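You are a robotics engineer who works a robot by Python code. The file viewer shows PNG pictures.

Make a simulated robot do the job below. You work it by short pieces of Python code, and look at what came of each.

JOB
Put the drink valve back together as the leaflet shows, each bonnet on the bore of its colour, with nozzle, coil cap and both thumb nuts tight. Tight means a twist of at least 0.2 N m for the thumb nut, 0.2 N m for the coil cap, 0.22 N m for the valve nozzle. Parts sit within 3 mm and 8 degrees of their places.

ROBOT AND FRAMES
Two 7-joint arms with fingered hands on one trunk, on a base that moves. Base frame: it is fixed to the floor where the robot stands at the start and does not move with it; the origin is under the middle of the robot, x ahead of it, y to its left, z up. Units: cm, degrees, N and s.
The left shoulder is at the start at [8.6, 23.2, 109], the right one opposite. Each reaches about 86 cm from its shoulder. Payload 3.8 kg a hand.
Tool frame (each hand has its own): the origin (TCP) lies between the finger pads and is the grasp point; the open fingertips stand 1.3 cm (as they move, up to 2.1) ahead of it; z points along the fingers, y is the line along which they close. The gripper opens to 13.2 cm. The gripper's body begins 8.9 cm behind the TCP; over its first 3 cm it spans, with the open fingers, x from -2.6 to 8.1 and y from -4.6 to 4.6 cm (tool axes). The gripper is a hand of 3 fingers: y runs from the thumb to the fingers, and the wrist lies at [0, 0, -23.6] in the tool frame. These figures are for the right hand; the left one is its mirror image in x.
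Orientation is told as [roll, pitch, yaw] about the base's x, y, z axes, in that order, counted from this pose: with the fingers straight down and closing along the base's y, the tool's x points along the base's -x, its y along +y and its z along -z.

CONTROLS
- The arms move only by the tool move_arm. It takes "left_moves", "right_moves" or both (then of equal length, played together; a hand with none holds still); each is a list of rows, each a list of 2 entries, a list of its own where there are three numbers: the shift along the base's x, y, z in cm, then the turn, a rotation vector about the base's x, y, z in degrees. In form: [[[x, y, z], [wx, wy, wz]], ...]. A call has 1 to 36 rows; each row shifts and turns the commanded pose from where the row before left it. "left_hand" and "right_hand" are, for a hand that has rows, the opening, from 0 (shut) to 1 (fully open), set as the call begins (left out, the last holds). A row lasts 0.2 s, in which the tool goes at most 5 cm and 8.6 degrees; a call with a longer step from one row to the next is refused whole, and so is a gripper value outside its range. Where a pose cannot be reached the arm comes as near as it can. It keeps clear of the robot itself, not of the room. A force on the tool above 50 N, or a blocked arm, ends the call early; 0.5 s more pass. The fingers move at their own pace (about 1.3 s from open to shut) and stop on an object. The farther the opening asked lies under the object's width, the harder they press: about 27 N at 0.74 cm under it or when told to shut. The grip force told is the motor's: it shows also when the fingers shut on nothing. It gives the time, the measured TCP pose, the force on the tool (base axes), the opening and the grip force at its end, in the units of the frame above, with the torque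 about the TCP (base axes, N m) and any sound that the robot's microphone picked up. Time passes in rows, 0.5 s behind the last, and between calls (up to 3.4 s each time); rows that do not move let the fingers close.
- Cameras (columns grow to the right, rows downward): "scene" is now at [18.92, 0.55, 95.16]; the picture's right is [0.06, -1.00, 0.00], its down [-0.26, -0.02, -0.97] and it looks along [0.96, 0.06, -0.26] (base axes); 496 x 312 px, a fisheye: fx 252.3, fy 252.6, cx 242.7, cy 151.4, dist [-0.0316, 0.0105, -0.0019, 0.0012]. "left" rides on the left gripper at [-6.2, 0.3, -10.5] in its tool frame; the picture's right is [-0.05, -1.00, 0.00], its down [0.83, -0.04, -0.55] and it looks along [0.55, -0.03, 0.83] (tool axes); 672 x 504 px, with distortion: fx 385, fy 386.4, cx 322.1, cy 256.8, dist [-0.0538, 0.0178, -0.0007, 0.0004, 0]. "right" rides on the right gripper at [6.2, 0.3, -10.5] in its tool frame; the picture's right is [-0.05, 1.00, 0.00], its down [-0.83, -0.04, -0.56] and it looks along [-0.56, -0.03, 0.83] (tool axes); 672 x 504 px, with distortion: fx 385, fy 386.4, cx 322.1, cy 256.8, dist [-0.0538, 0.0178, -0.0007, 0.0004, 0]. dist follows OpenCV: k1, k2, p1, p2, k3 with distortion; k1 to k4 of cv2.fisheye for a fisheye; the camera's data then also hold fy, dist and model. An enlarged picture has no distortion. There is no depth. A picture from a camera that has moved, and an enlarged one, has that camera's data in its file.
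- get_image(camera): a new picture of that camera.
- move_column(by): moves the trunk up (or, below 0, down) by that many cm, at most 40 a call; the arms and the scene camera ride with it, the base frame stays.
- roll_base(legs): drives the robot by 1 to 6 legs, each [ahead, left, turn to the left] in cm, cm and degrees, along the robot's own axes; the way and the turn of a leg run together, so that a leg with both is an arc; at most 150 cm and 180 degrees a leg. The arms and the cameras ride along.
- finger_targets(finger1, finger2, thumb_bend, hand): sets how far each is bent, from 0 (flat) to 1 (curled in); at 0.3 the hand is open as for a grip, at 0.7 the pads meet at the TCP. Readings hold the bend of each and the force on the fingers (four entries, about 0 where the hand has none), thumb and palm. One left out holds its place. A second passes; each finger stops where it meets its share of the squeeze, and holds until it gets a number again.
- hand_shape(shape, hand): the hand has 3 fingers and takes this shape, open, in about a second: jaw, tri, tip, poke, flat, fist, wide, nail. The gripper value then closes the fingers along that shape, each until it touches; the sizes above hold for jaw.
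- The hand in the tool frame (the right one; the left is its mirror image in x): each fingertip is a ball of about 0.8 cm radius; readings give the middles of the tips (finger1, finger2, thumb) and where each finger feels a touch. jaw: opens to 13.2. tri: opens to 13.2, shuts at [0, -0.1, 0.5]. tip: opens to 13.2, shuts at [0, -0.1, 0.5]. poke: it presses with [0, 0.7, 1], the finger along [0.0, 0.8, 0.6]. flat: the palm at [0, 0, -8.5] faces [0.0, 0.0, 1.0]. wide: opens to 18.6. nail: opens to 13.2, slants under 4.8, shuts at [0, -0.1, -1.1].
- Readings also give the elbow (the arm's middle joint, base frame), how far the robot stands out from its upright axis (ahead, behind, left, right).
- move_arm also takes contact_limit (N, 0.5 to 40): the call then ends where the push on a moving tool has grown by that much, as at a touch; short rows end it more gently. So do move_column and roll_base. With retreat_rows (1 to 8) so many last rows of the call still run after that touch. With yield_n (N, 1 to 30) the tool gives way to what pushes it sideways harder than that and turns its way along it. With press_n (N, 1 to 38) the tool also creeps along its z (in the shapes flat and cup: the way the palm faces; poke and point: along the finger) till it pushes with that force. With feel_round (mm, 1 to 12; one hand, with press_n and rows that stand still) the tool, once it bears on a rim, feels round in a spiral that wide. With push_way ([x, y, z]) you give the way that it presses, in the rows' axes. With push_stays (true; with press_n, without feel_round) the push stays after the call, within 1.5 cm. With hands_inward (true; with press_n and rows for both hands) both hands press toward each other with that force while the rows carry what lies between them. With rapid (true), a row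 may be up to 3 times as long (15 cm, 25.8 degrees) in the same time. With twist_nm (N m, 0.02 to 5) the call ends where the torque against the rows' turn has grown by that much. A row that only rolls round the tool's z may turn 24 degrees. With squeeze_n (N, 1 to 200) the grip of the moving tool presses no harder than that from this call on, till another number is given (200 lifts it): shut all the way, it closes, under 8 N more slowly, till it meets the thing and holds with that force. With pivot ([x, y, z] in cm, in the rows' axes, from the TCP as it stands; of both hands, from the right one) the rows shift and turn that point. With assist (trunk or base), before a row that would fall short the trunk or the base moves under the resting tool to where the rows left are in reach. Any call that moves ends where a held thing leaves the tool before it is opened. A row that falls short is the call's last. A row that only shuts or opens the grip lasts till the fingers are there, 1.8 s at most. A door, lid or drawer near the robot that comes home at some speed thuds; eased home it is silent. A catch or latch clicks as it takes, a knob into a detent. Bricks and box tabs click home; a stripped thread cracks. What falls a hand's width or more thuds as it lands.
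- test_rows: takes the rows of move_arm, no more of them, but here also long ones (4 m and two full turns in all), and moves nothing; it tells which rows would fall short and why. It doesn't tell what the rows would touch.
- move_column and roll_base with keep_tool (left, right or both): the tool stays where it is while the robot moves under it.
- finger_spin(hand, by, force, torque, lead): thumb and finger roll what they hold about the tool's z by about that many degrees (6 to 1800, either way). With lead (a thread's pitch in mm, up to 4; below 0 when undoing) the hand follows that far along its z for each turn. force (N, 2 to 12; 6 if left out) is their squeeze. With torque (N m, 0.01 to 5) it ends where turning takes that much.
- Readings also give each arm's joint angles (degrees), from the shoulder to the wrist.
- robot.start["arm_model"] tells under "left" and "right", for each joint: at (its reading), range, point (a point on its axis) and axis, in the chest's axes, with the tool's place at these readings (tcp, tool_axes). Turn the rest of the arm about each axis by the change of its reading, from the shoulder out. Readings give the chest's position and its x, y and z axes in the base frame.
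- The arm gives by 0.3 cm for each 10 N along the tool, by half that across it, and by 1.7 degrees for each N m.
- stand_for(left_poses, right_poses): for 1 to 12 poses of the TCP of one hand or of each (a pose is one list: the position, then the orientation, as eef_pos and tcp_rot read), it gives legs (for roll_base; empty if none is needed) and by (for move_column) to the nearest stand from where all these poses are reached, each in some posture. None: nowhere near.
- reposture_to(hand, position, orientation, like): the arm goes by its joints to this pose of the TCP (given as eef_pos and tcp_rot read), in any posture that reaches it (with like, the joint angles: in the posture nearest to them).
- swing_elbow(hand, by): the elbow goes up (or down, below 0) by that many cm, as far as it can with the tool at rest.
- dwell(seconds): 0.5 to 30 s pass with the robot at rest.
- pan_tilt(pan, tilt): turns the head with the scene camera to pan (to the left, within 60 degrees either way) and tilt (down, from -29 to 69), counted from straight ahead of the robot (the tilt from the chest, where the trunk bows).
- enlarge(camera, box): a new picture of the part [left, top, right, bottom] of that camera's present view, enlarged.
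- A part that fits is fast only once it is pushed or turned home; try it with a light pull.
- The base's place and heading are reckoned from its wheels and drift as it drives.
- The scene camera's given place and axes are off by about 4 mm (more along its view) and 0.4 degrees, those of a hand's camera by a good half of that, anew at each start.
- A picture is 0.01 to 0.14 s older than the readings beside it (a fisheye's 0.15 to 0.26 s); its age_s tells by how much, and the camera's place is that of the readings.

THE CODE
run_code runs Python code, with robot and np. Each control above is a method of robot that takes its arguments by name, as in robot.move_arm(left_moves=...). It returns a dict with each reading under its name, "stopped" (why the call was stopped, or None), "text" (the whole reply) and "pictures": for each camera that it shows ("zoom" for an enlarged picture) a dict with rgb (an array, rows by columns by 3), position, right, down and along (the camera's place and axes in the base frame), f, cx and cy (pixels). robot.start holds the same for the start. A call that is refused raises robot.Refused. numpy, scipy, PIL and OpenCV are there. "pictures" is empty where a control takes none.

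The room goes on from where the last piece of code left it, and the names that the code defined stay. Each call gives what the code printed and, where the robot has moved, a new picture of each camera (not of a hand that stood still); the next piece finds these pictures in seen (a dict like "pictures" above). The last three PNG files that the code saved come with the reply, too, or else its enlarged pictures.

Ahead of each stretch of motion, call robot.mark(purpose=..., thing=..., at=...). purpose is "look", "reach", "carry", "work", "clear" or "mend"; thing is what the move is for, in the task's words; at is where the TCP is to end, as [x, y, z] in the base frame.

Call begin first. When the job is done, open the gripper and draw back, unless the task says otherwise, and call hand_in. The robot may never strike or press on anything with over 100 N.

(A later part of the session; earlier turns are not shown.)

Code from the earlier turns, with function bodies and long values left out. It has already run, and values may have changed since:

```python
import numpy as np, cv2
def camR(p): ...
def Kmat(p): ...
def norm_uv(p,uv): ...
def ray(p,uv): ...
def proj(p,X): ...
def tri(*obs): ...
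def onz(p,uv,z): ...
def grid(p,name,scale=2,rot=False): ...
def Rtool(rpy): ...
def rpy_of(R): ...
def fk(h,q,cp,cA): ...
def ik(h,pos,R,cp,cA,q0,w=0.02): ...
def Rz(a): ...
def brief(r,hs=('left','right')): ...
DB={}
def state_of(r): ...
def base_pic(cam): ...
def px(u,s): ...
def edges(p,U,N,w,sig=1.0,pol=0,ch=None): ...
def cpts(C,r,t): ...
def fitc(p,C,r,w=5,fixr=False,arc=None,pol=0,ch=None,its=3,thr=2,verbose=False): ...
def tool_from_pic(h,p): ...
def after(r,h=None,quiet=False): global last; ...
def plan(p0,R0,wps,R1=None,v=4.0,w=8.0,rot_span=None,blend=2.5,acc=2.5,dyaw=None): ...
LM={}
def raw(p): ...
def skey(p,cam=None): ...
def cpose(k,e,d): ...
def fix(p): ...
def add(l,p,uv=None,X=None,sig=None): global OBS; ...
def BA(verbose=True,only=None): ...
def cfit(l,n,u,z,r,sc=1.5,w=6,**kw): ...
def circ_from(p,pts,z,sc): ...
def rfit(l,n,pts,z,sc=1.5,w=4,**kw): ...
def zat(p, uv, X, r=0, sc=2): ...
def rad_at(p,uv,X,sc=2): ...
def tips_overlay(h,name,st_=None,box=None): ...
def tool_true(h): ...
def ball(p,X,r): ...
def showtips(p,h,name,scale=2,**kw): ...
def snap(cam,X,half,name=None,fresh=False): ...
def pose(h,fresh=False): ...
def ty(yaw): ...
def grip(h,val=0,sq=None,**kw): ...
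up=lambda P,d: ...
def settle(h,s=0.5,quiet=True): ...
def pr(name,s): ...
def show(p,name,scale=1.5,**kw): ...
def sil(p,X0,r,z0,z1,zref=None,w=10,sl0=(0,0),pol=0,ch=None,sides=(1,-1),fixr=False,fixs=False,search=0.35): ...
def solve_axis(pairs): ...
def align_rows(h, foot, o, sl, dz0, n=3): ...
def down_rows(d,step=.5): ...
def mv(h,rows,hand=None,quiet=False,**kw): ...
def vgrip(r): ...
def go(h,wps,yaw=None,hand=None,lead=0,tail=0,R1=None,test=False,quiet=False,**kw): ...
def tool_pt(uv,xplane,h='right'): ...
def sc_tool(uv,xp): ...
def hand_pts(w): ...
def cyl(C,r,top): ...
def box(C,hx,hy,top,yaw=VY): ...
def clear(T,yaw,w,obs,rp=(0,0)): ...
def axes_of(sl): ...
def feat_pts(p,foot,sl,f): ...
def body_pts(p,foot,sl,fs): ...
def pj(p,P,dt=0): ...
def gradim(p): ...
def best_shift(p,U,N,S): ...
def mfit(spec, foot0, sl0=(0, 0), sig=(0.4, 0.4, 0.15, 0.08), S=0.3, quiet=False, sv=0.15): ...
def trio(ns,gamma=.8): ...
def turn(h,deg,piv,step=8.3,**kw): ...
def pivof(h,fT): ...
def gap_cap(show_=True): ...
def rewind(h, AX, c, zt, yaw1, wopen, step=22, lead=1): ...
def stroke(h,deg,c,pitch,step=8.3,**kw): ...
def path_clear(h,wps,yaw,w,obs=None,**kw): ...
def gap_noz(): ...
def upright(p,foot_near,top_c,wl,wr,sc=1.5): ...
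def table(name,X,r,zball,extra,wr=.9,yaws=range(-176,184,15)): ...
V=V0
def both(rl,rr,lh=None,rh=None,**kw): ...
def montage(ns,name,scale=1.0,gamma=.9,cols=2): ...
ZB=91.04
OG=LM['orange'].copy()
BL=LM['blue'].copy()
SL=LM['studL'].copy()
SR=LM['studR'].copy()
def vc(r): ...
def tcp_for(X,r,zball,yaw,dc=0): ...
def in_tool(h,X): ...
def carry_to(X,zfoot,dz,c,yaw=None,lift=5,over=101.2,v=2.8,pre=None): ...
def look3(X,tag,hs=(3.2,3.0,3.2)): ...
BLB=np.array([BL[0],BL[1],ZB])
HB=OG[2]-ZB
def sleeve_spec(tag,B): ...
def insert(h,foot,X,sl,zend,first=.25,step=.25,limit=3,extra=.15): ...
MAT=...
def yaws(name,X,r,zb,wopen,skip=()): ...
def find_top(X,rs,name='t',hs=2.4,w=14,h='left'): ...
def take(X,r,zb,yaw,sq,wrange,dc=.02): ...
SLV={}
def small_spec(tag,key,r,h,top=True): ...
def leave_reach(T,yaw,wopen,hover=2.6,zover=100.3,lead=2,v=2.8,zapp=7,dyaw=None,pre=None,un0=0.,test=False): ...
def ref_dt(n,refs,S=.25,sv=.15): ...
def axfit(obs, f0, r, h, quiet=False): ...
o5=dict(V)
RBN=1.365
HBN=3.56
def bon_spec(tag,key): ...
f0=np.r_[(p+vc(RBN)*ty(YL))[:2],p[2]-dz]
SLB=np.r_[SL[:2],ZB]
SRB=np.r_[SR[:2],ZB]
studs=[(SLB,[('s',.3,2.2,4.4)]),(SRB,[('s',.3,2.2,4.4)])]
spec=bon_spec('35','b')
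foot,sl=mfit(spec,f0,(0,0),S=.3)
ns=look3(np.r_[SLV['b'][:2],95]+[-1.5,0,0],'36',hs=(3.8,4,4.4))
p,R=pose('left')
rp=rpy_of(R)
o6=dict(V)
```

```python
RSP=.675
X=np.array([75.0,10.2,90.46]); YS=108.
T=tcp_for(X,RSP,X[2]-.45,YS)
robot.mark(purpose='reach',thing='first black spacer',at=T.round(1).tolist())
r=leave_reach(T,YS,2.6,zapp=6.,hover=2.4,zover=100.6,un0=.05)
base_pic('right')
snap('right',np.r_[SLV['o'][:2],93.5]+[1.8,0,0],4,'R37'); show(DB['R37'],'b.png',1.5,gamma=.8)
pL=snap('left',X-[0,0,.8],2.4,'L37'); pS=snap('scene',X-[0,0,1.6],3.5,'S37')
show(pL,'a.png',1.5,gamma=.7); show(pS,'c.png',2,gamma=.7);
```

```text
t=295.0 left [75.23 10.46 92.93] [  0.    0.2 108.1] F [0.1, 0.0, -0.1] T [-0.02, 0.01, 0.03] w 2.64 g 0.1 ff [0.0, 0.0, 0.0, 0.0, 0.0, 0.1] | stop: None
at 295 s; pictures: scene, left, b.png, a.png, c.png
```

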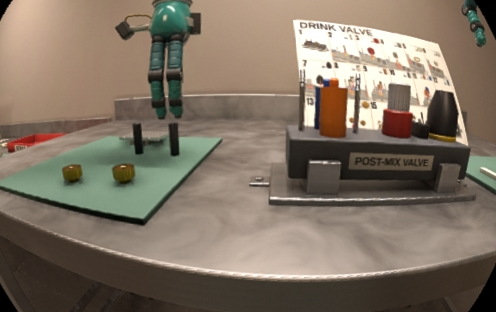

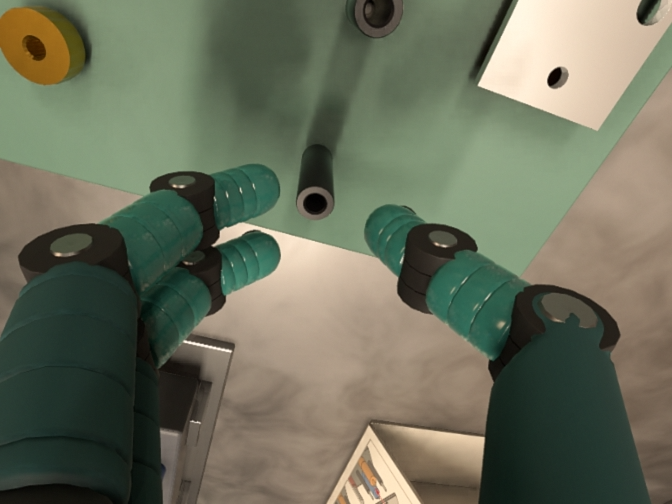

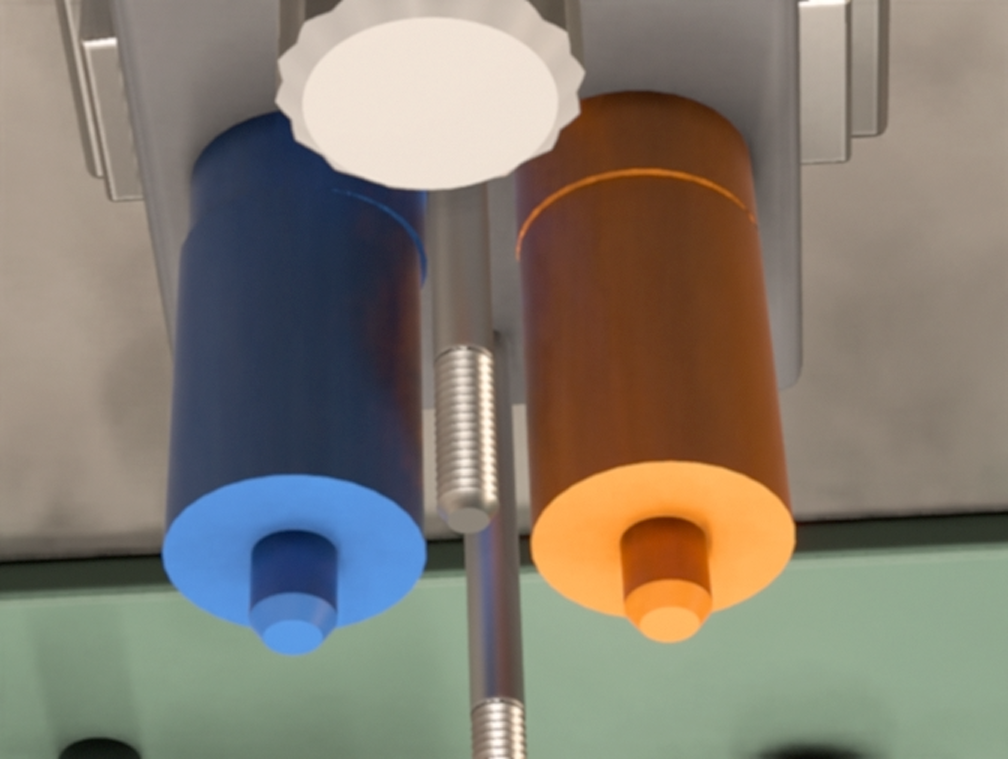

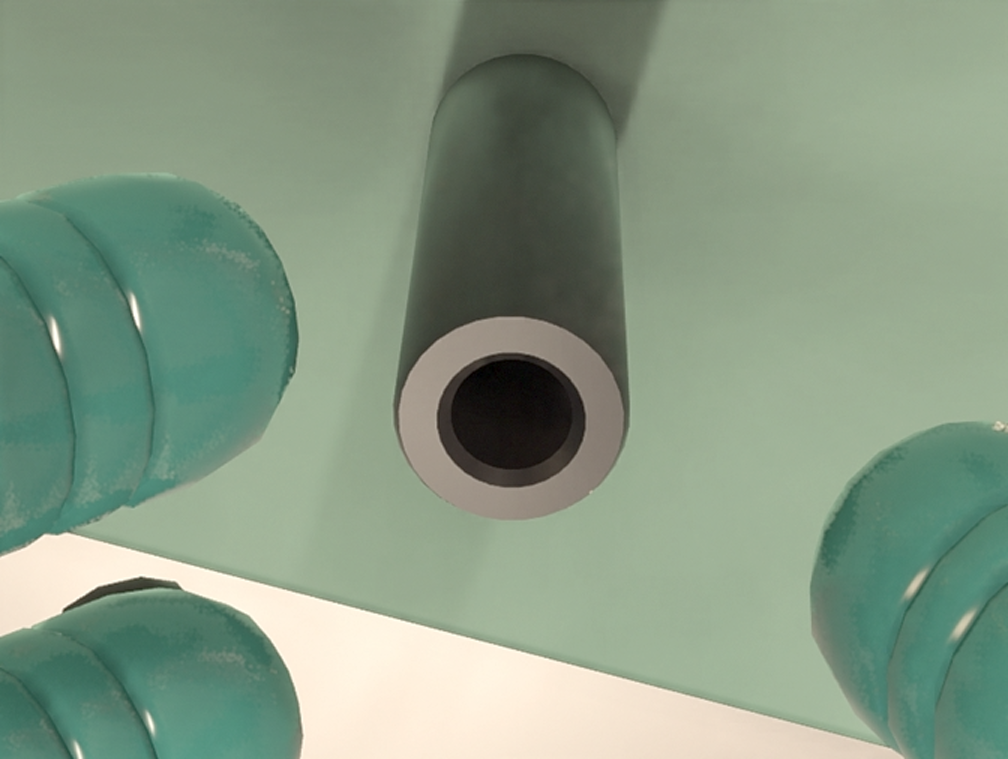

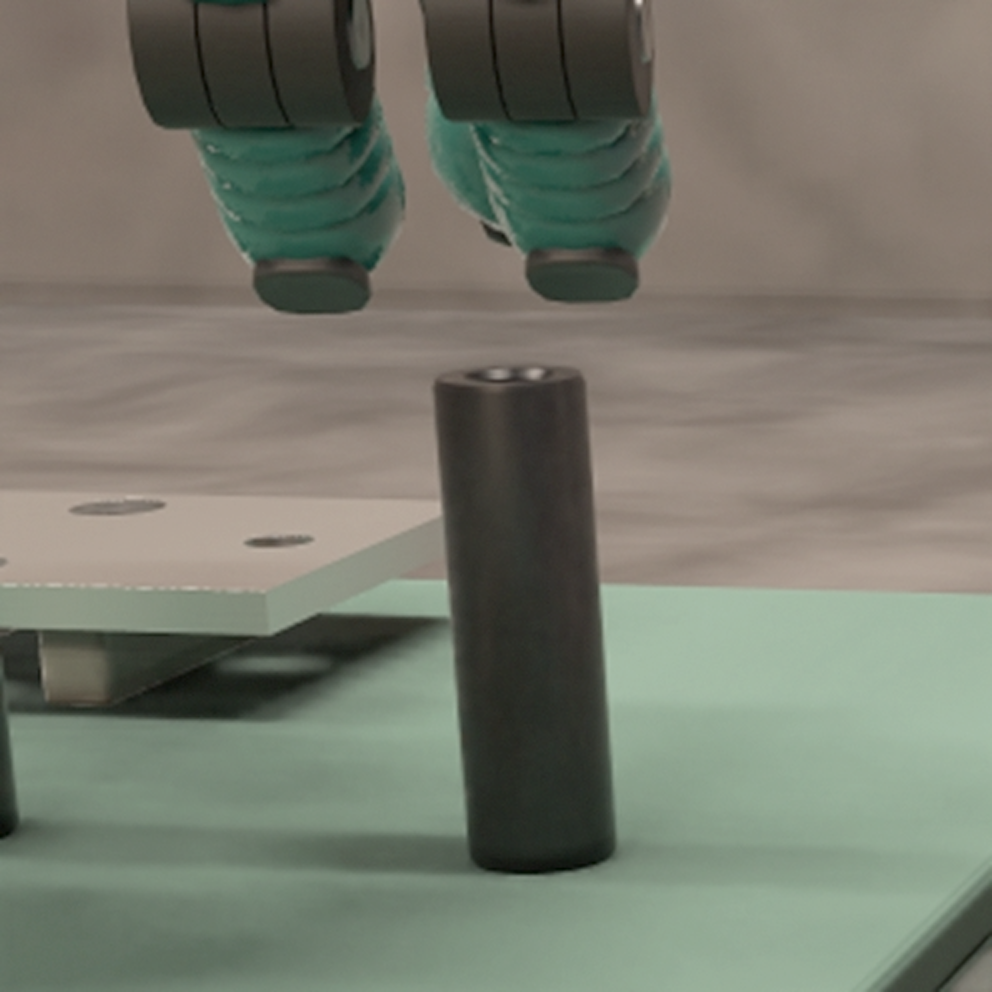

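```python
Xt,e=tri((pL,px((511,417),1.5)),(pS,px((510,376),2))); print(Xt,e)
C,r1,q=fitc(pL,np.r_[Xt[:2],90.46],.42,w=6); print(C,r1,q, fitc(pL,C,.64,w=5), fitc(pL,C-[0,0,.08],.34,w=4))
assert q>.8 and np.linalg.norm(C-Xt)<.2
Xp=C.copy()
dz=take(Xp,RSP,Xp[2]-.5,YS,4,(.1,.7),dc=0); print(dz)
MAT.pop('spacerA')
snap('left',Xp,2.5,'t2'); show(DB['t2'],'a.png',1.5,gamma=.8);
snap('scene',Xp-[0,0,1.8],3.5,'t3'); show(DB['t3'],'b.png',2,gamma=.8);
```

```text
[75.019 10.221 90.477] [0.007, 0.007]
[75.033 10.183 90.46 ] 0.443 1.0 (array([75.034, 10.184, 90.46 ]), 0.67, 0.91) (array([75.033, 10.183, 90.38 ]), 0.363, 1.0)
t=296.7 left [75.35 10.18 90.29] [ -0.1  -0.3 108.1] F [0.2, 0.3, 0.6] T [0.01, -0.04, 0.01] w 2.64 g 0.0 ff [0.0, 0.0, 0.1, 0.1, 0.0, 0.0] | stop: None 
t=298.0 left [75.37 10.18 90.34] [ -0.2  -0.2 108.2] F [0.4, -0.8, -0.2] T [-0.04, 0.01, 0.01] w 0.36 g 2.9 ff [1.5, 1.4, 0.0, 0.0, 2.5, 0.0] | stop: None 
  tips [[-1.19, 0.84, 0.43], [1.2, 1.17, 0.45], [-0.05, -1.11, 0.34]] [('left_touch', [[-0.49, 0.45, 0.53], [0.57, 0.89, 0.48], [-0.03, -0.41, 0.37]])]
4.565091745658762
at 298 s; pictures: scene, left, a.png, b.png
```

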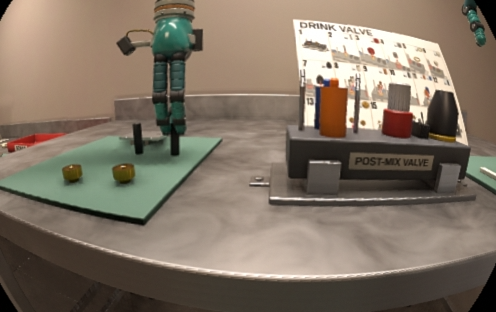

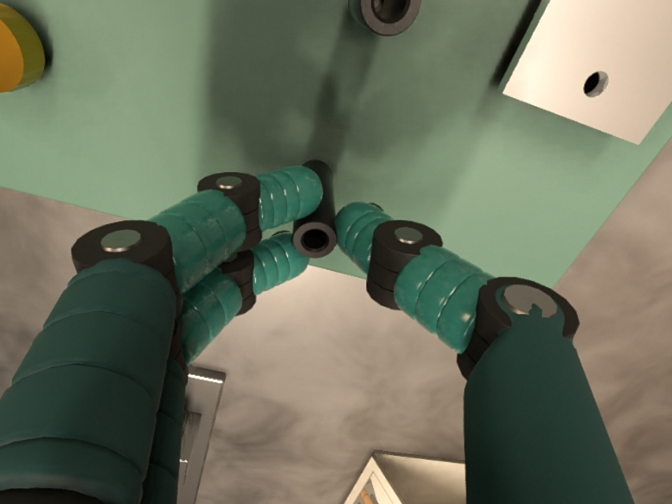

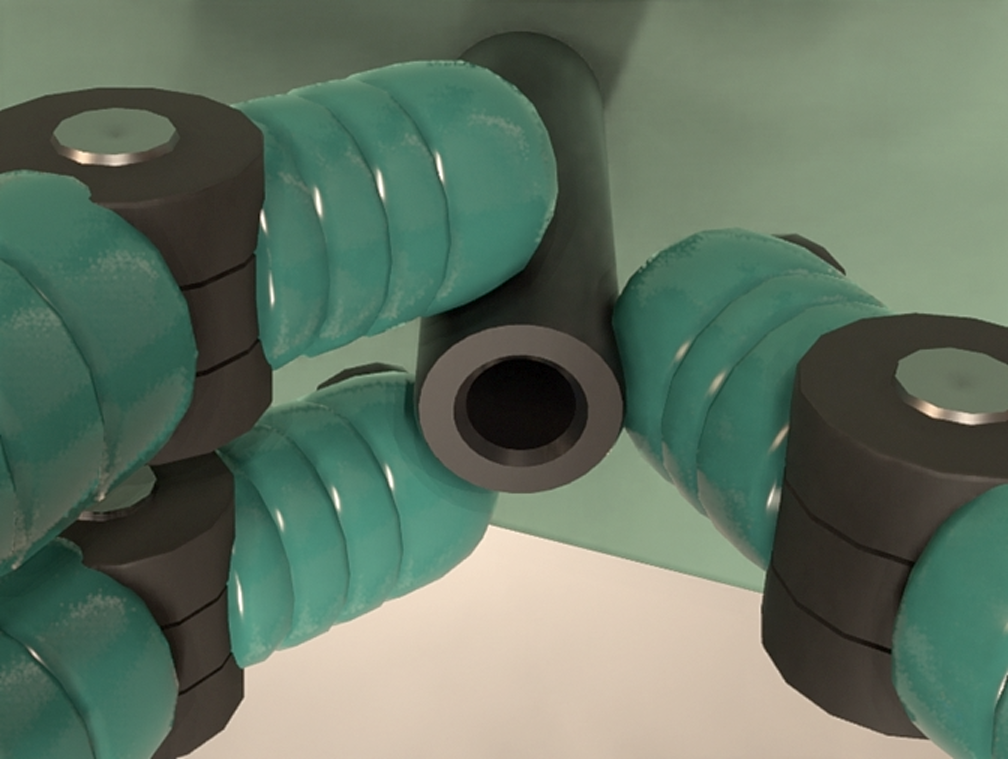

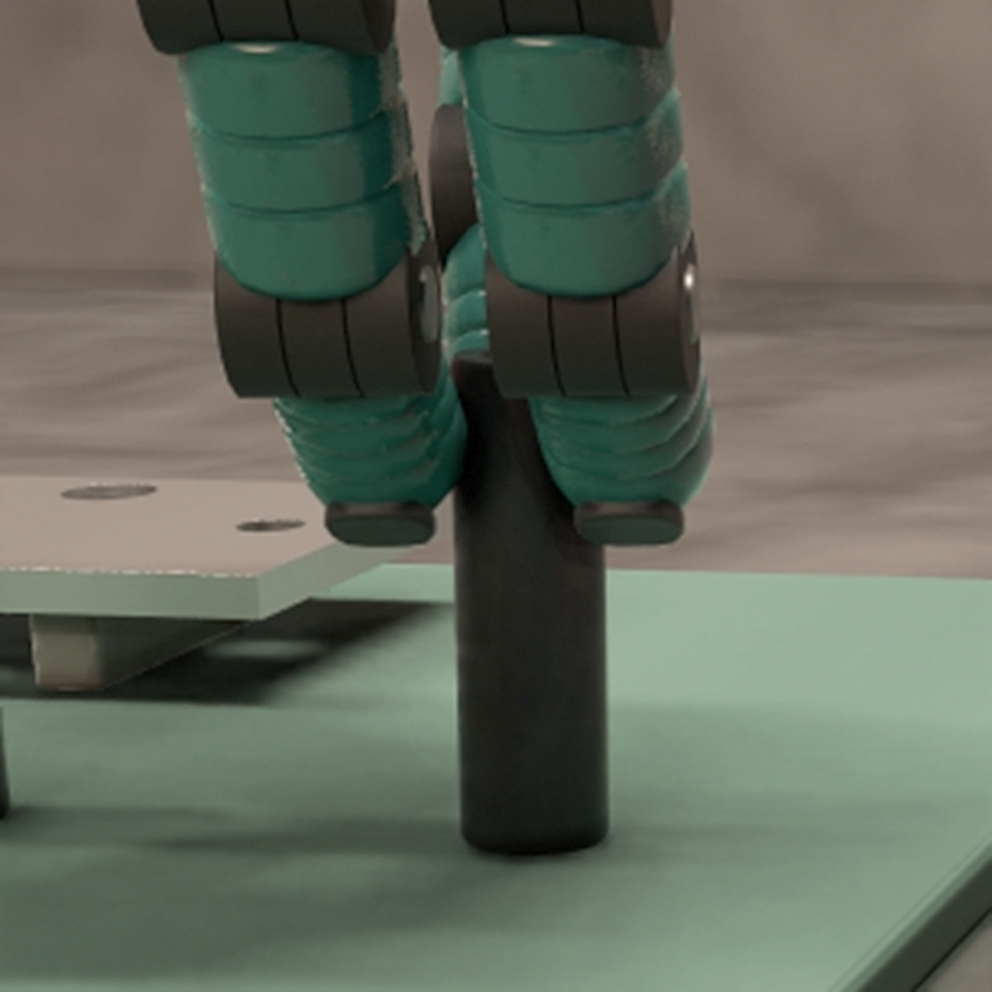

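```python
HSC=4.67
robot.mark(purpose='carry',thing='first black spacer onto the right stud',at=[70.05,-13.1,97.1])
r=carry_to(SR,97.42+.45,dz,.3,yaw=YS,lift=6,over=103.5)
p,R=pose('left'); f0=np.r_[(p+.3*ty(YS))[:2],p[2]-dz]
ns=look3(f0+[0,0,1.2],'38',hs=(3.4,3.2,4)); trio(ns)
```

```text
t=301.7 left [ 70.08 -13.2  102.55] [ -0.1   0.2 107.7] F [-0.2, 0.0, -0.3] T [0.01, 0.0, 0.03] w 0.41 g 4.1 ff [1.8, 1.9, 0.1, 0.0, 3.3, 0.0] | stop: None
at 302 s; pictures: scene, left, a.png, b.png, c.png
```

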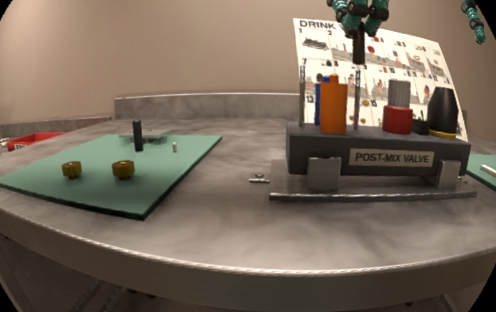

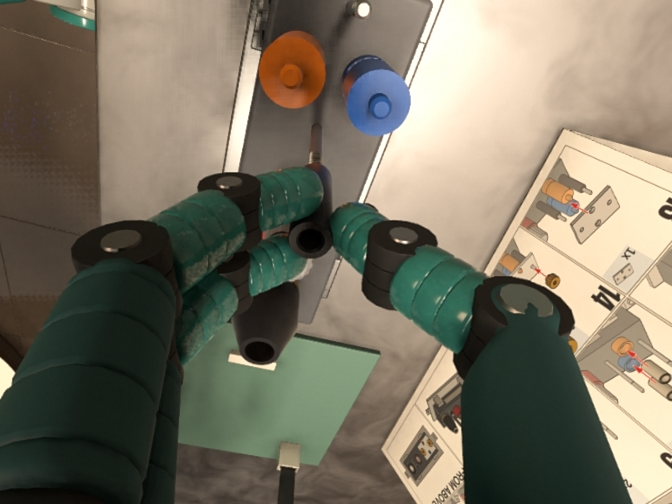

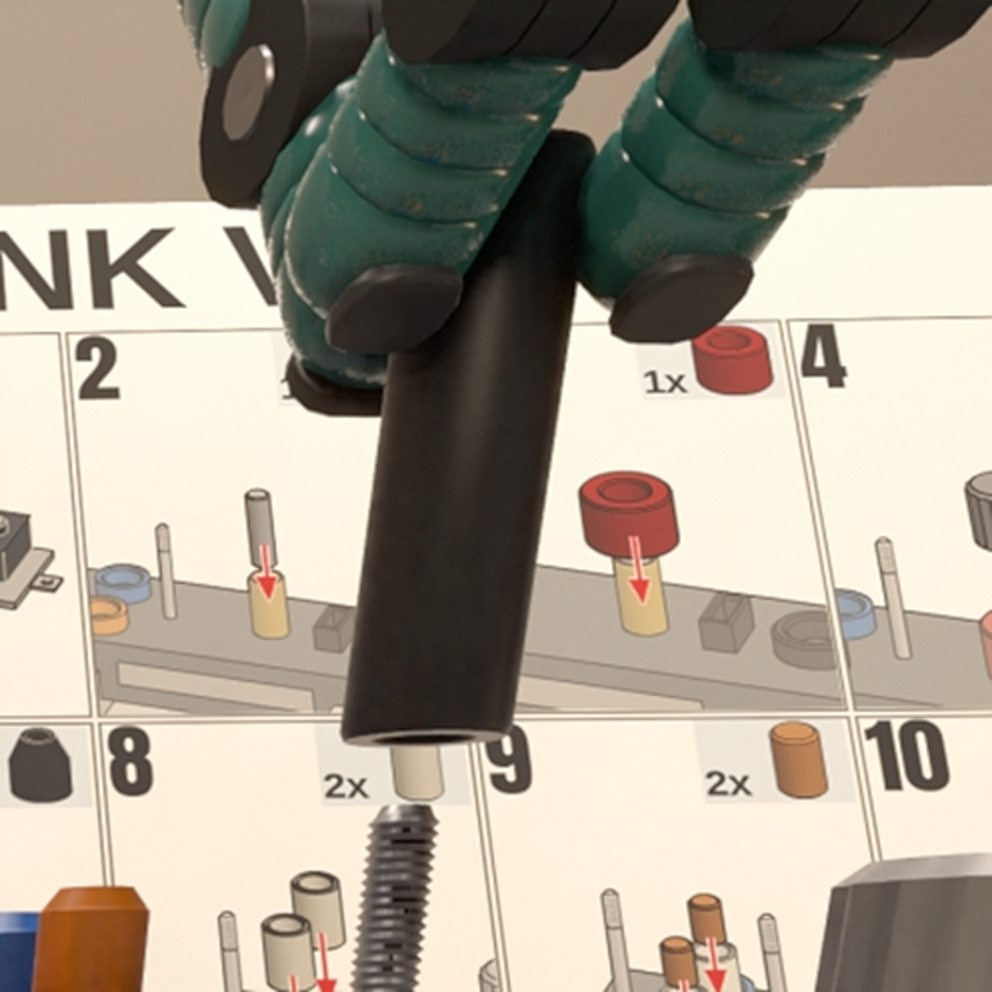

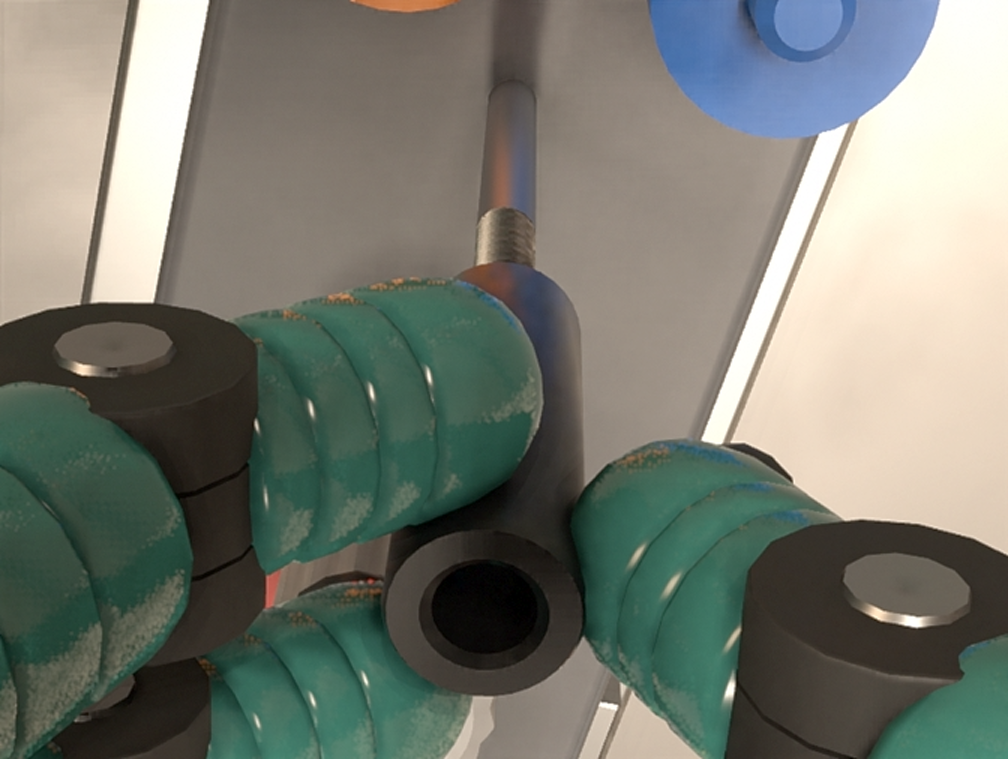

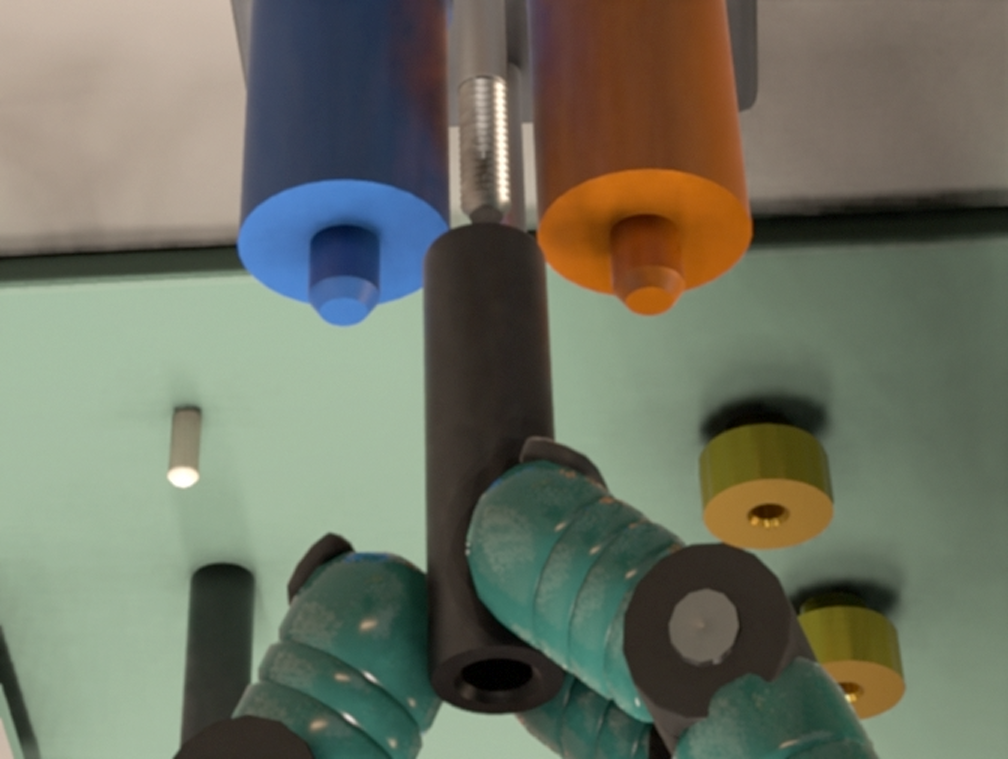

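```python
def pt_dt(n,X,uv):
    p=DB[n]; o,d=ray(p,px(uv,2 if p['cam']=='scene' else 1.5)); v=np.array(X)-o; p['dt']=v-d*(v@d); p['ov']=[np.zeros((0,3))]; print(n,'dt',p['dt'].round(2))
pt_dt('S38',SR,(408,805))
ref_dt('L38',[(SRB,[('s',.3,.5,4.4),('c',4.61,.31,[(-60,60)])])])
ref_dt('R38',[(SRB,[('s',.3,3.9,4.5),('s',.3,4.8,6.1),('c',4.61,.31,[(-60,60)])])])
obs=[('S38',('p',0),(427,737)),('S38','s',(343,725)),('S38','s',(383,380)),('S38','s',(515,715)),('S38','s',(579,290)),
     ('R38','s',(425,268)),('R38','s',(428,580)),('R38','s',(547,268)),('R38','s',(553,430)),('R38',('p',HSC),(497,677)),('L38',('p',HSC),(484,611)),('L38','s',(581,345))]
foot,sl=axfit(obs,f0,.685,HSC); print((foot-SR).round(3)); trio(ns)
```

```text
S38 dt [-0.   -0.04 -0.06]
L38 dt [-0.04  0.08 -0.03] q 0.89
R38 dt [ 0.01 -0.09 -0.06] q 0.6
foot [ 69.76  -13.319  97.955] +- [0.01 0.01 0.01] tilt [-0.06 -0.82] +- [0.2 0.2] res [ 0.01  0.02 -0.05  0.    0.05  0.01  0.01 -0.   -0.    0.01 -0.01 -0.    0.02  0.05  0.01  0.   -0.    0.03]
[ 0.029 -0.076  0.534]
at 302 s; pictures: a.png, b.png, c.png
```

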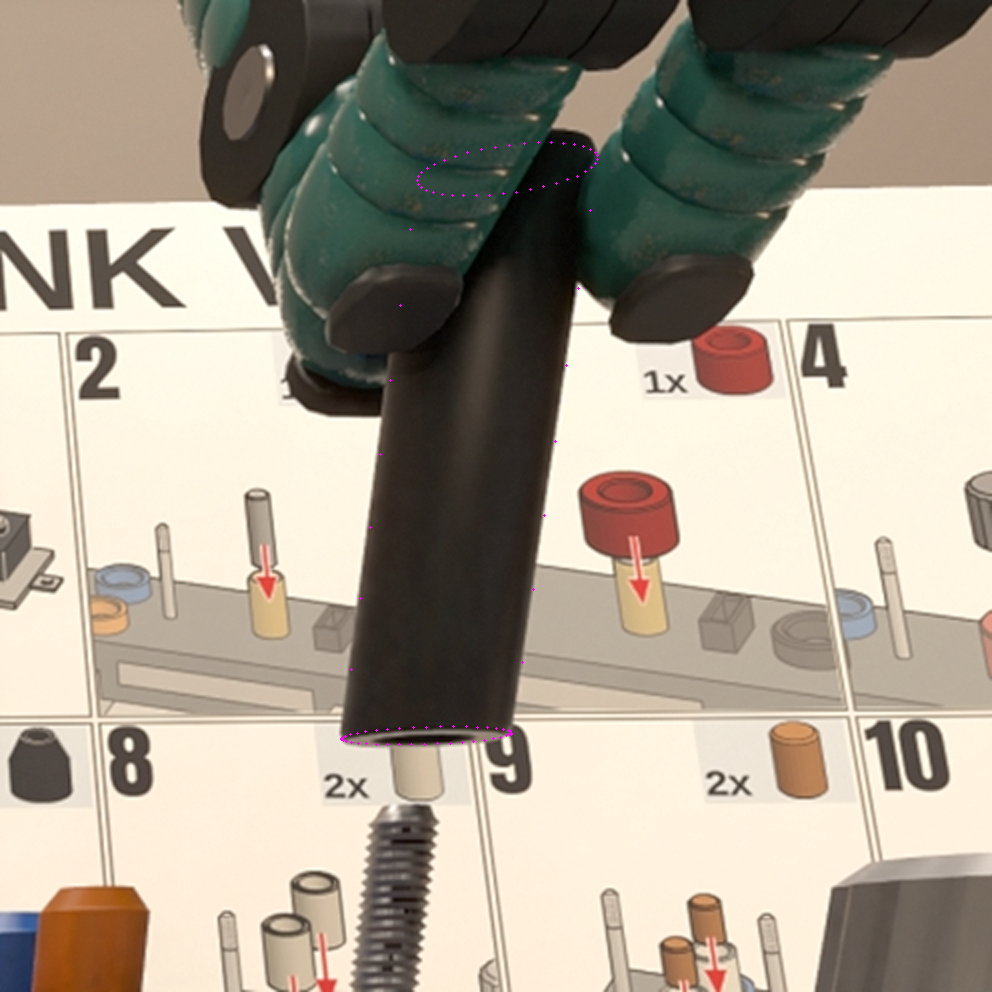

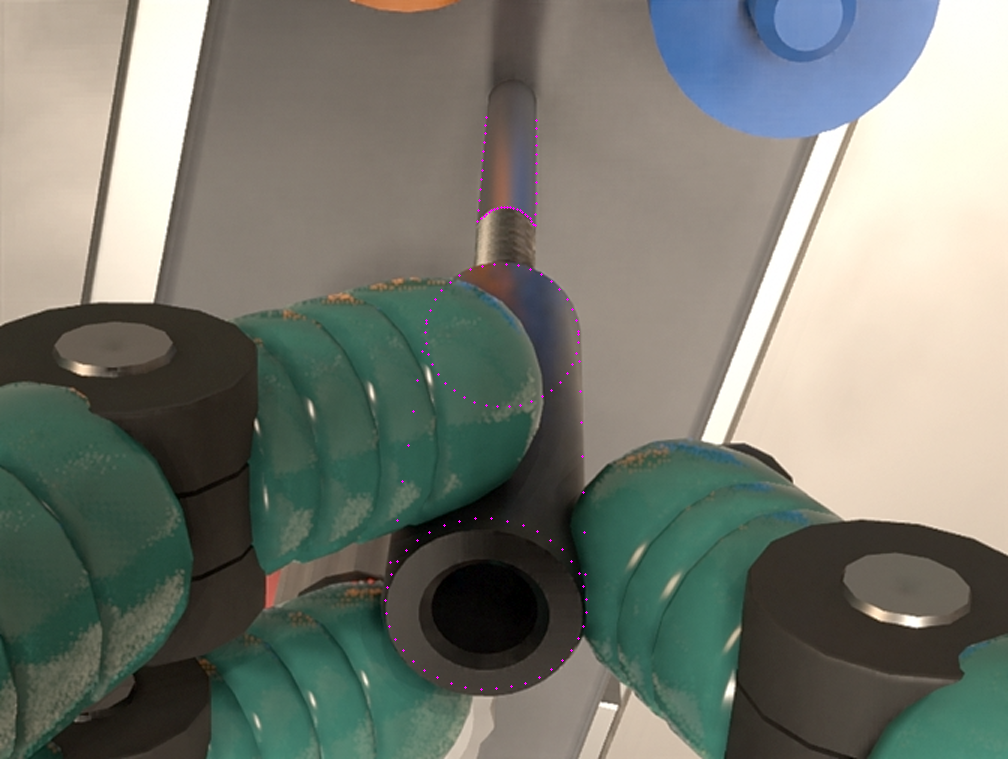

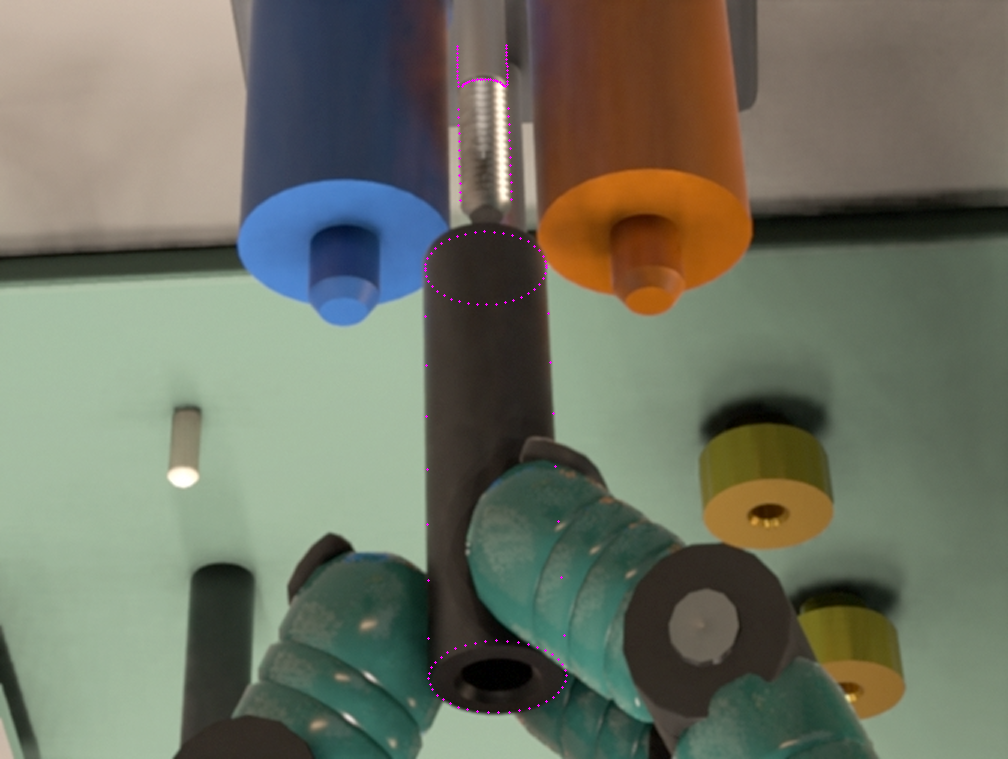

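```python
zt=pose('left')[0][2]
r=insert('left',foot,SR,sl,foot[2]-(zt-97.1),first=.3,step=.45,limit=2.5,extra=0)
base_pic('right')
ns=look3(np.r_[SR[:2],95.5],'39',hs=(4.4,4,4.4)); trio(ns)
p,R=pose('left'); rp=rpy_of(R); oo={k:v for k,v in o6.items() if k!='studR'}; print([clear(p,rp[2],w,oo,rp[:2]) for w in (.4,1.7,2.0)])
```

```text
t=304.9 left [ 70.11 -13.03  96.99] [ -0.1   0.6 107.7] F [0.5, -0.7, -0.7] T [0.01, -0.03, -0.04] w 0.43 g 4.3 ff [2.5, 2.3, 0.0, 0.1, 4.0, 0.1] | stop: None 
sank 5.56 of 5.45
[(0.3, 'ob'), (0.26, 'ob'), (0.27, 'ob')]
at 305 s; pictures: scene, left, a.png, b.png, c.png
```

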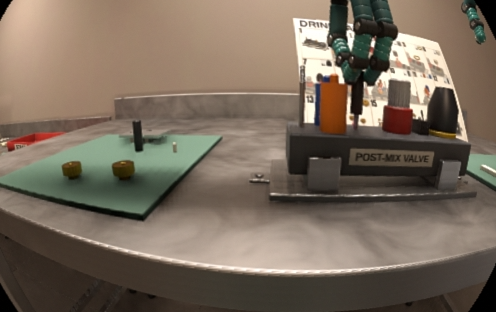

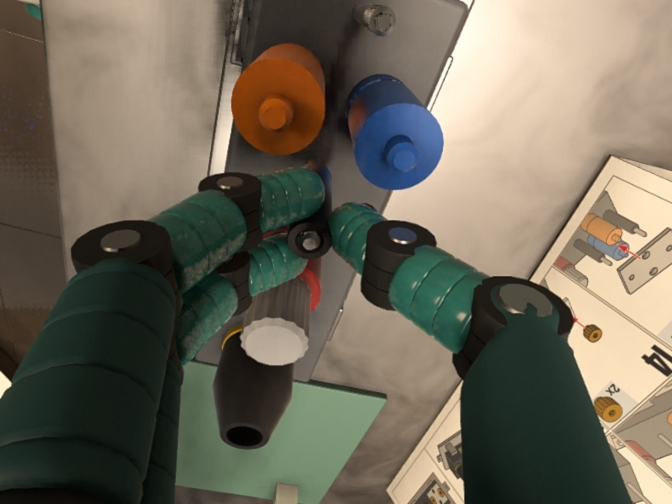

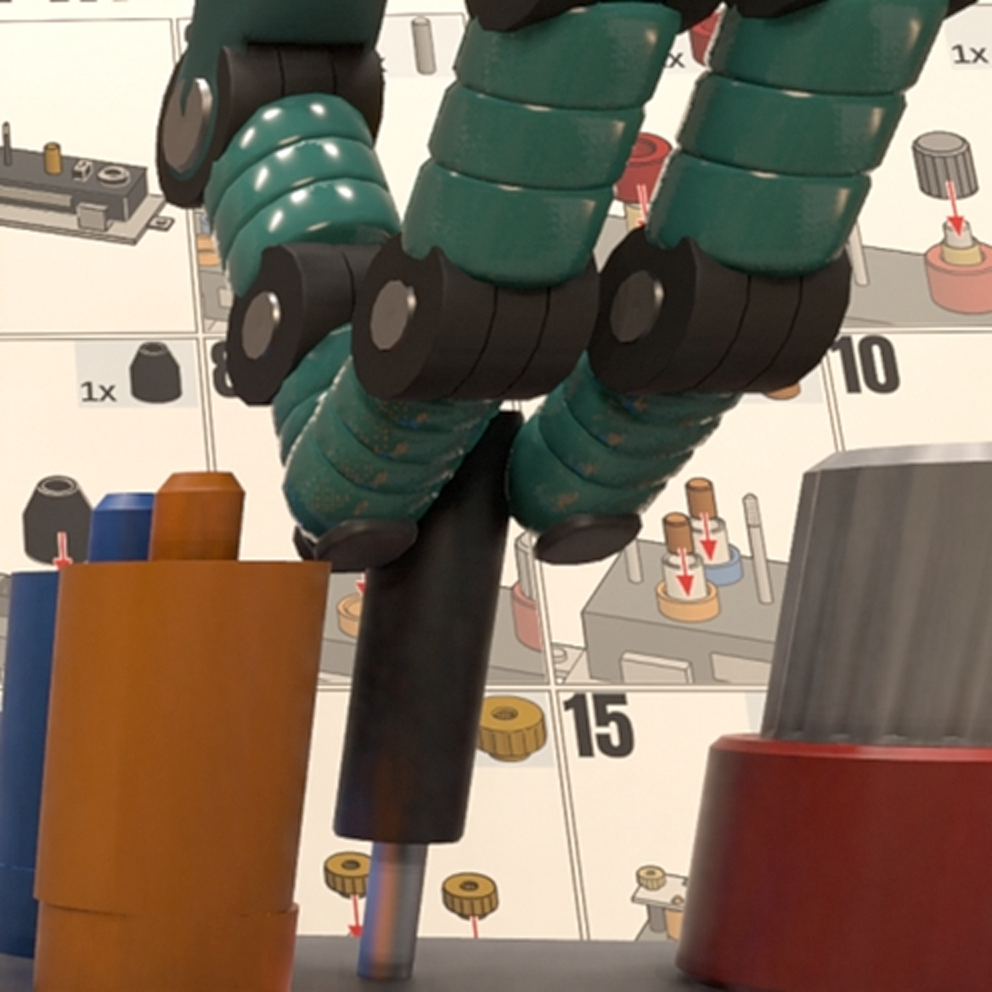

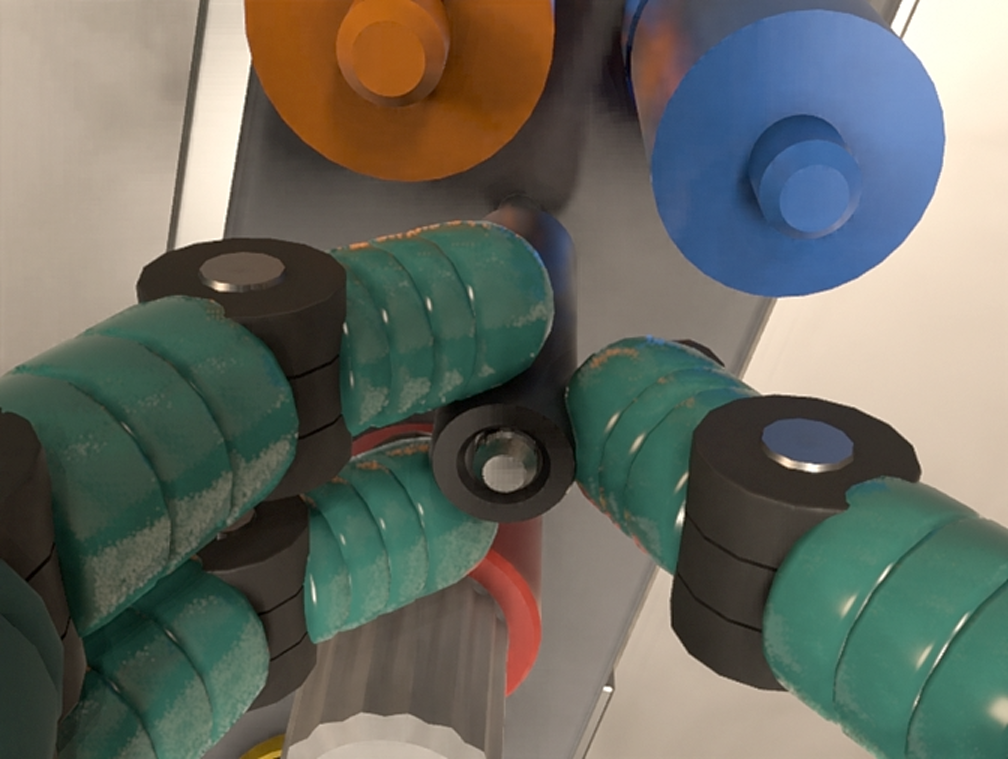

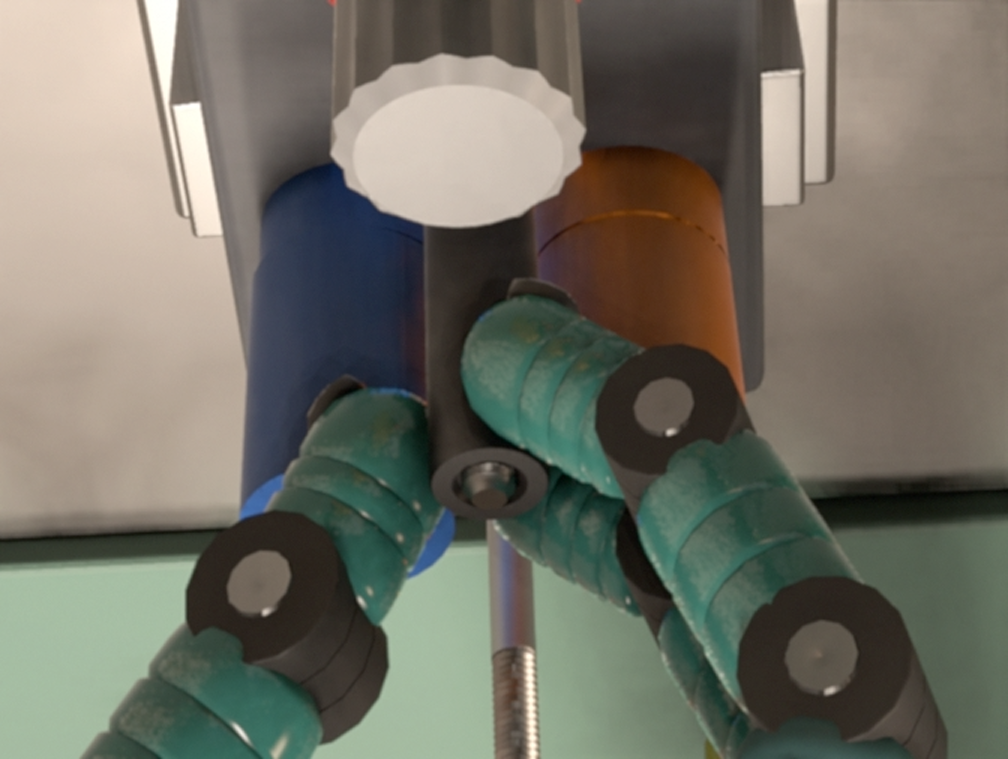

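```python
X=np.array([74.6,16.4,90.46]); YS=80.
T=tcp_for(X,RSP,X[2]-.5,YS)
robot.mark(purpose='reach',thing='second black spacer',at=T.round(1).tolist())
r=leave_reach(T,YS,1.9,zapp=6.,hover=2.4,zover=100.6,un0=.05)
base_pic('right')
snap('scene',np.r_[SR[:2],94]+[0,3,0],5,'S40v'); show(DB['S40v'],'b.png',2,gamma=.8)
pL=snap('left',X-[0,0,.8],2.4,'L40'); pS=snap('scene',X-[0,0,1.6],3.5,'S40')
f=find_top(X,[(0,.443,None),(0,.67,None)],hs=2.4); show(DB['t'],'a.png',1.5,gamma=.7);
snap('left',[82.1,20.1,87.25],5.5,'L40p'); snap('scene',[82.1,20.1,86.8],5.5,'S40p'); show(DB['S40p'],'c.png',2,gamma=.8);
```

```text
t=309.7 left [74.83 16.27 92.8 ] [ 0.3  0.1 80. ] F [-0.7, 0.3, 0.3] T [0.03, 0.01, -0.01] w 1.79 g 0.0 ff [0.1, 0.0, 0.1, 0.1, 0.0, 0.1] | stop: None 
foot [74.63 16.37 90.46] +- [0. 0. 0.] tilt [-0. -0.] +- [0. 0.]
 q [('t', 'part', 0.93)] dcam [[-0.0, 0.0, 0.0]]
moved [ 0.03 -0.03 -0.  ]
at 310 s; pictures: scene, left, b.png, a.png, c.png
```

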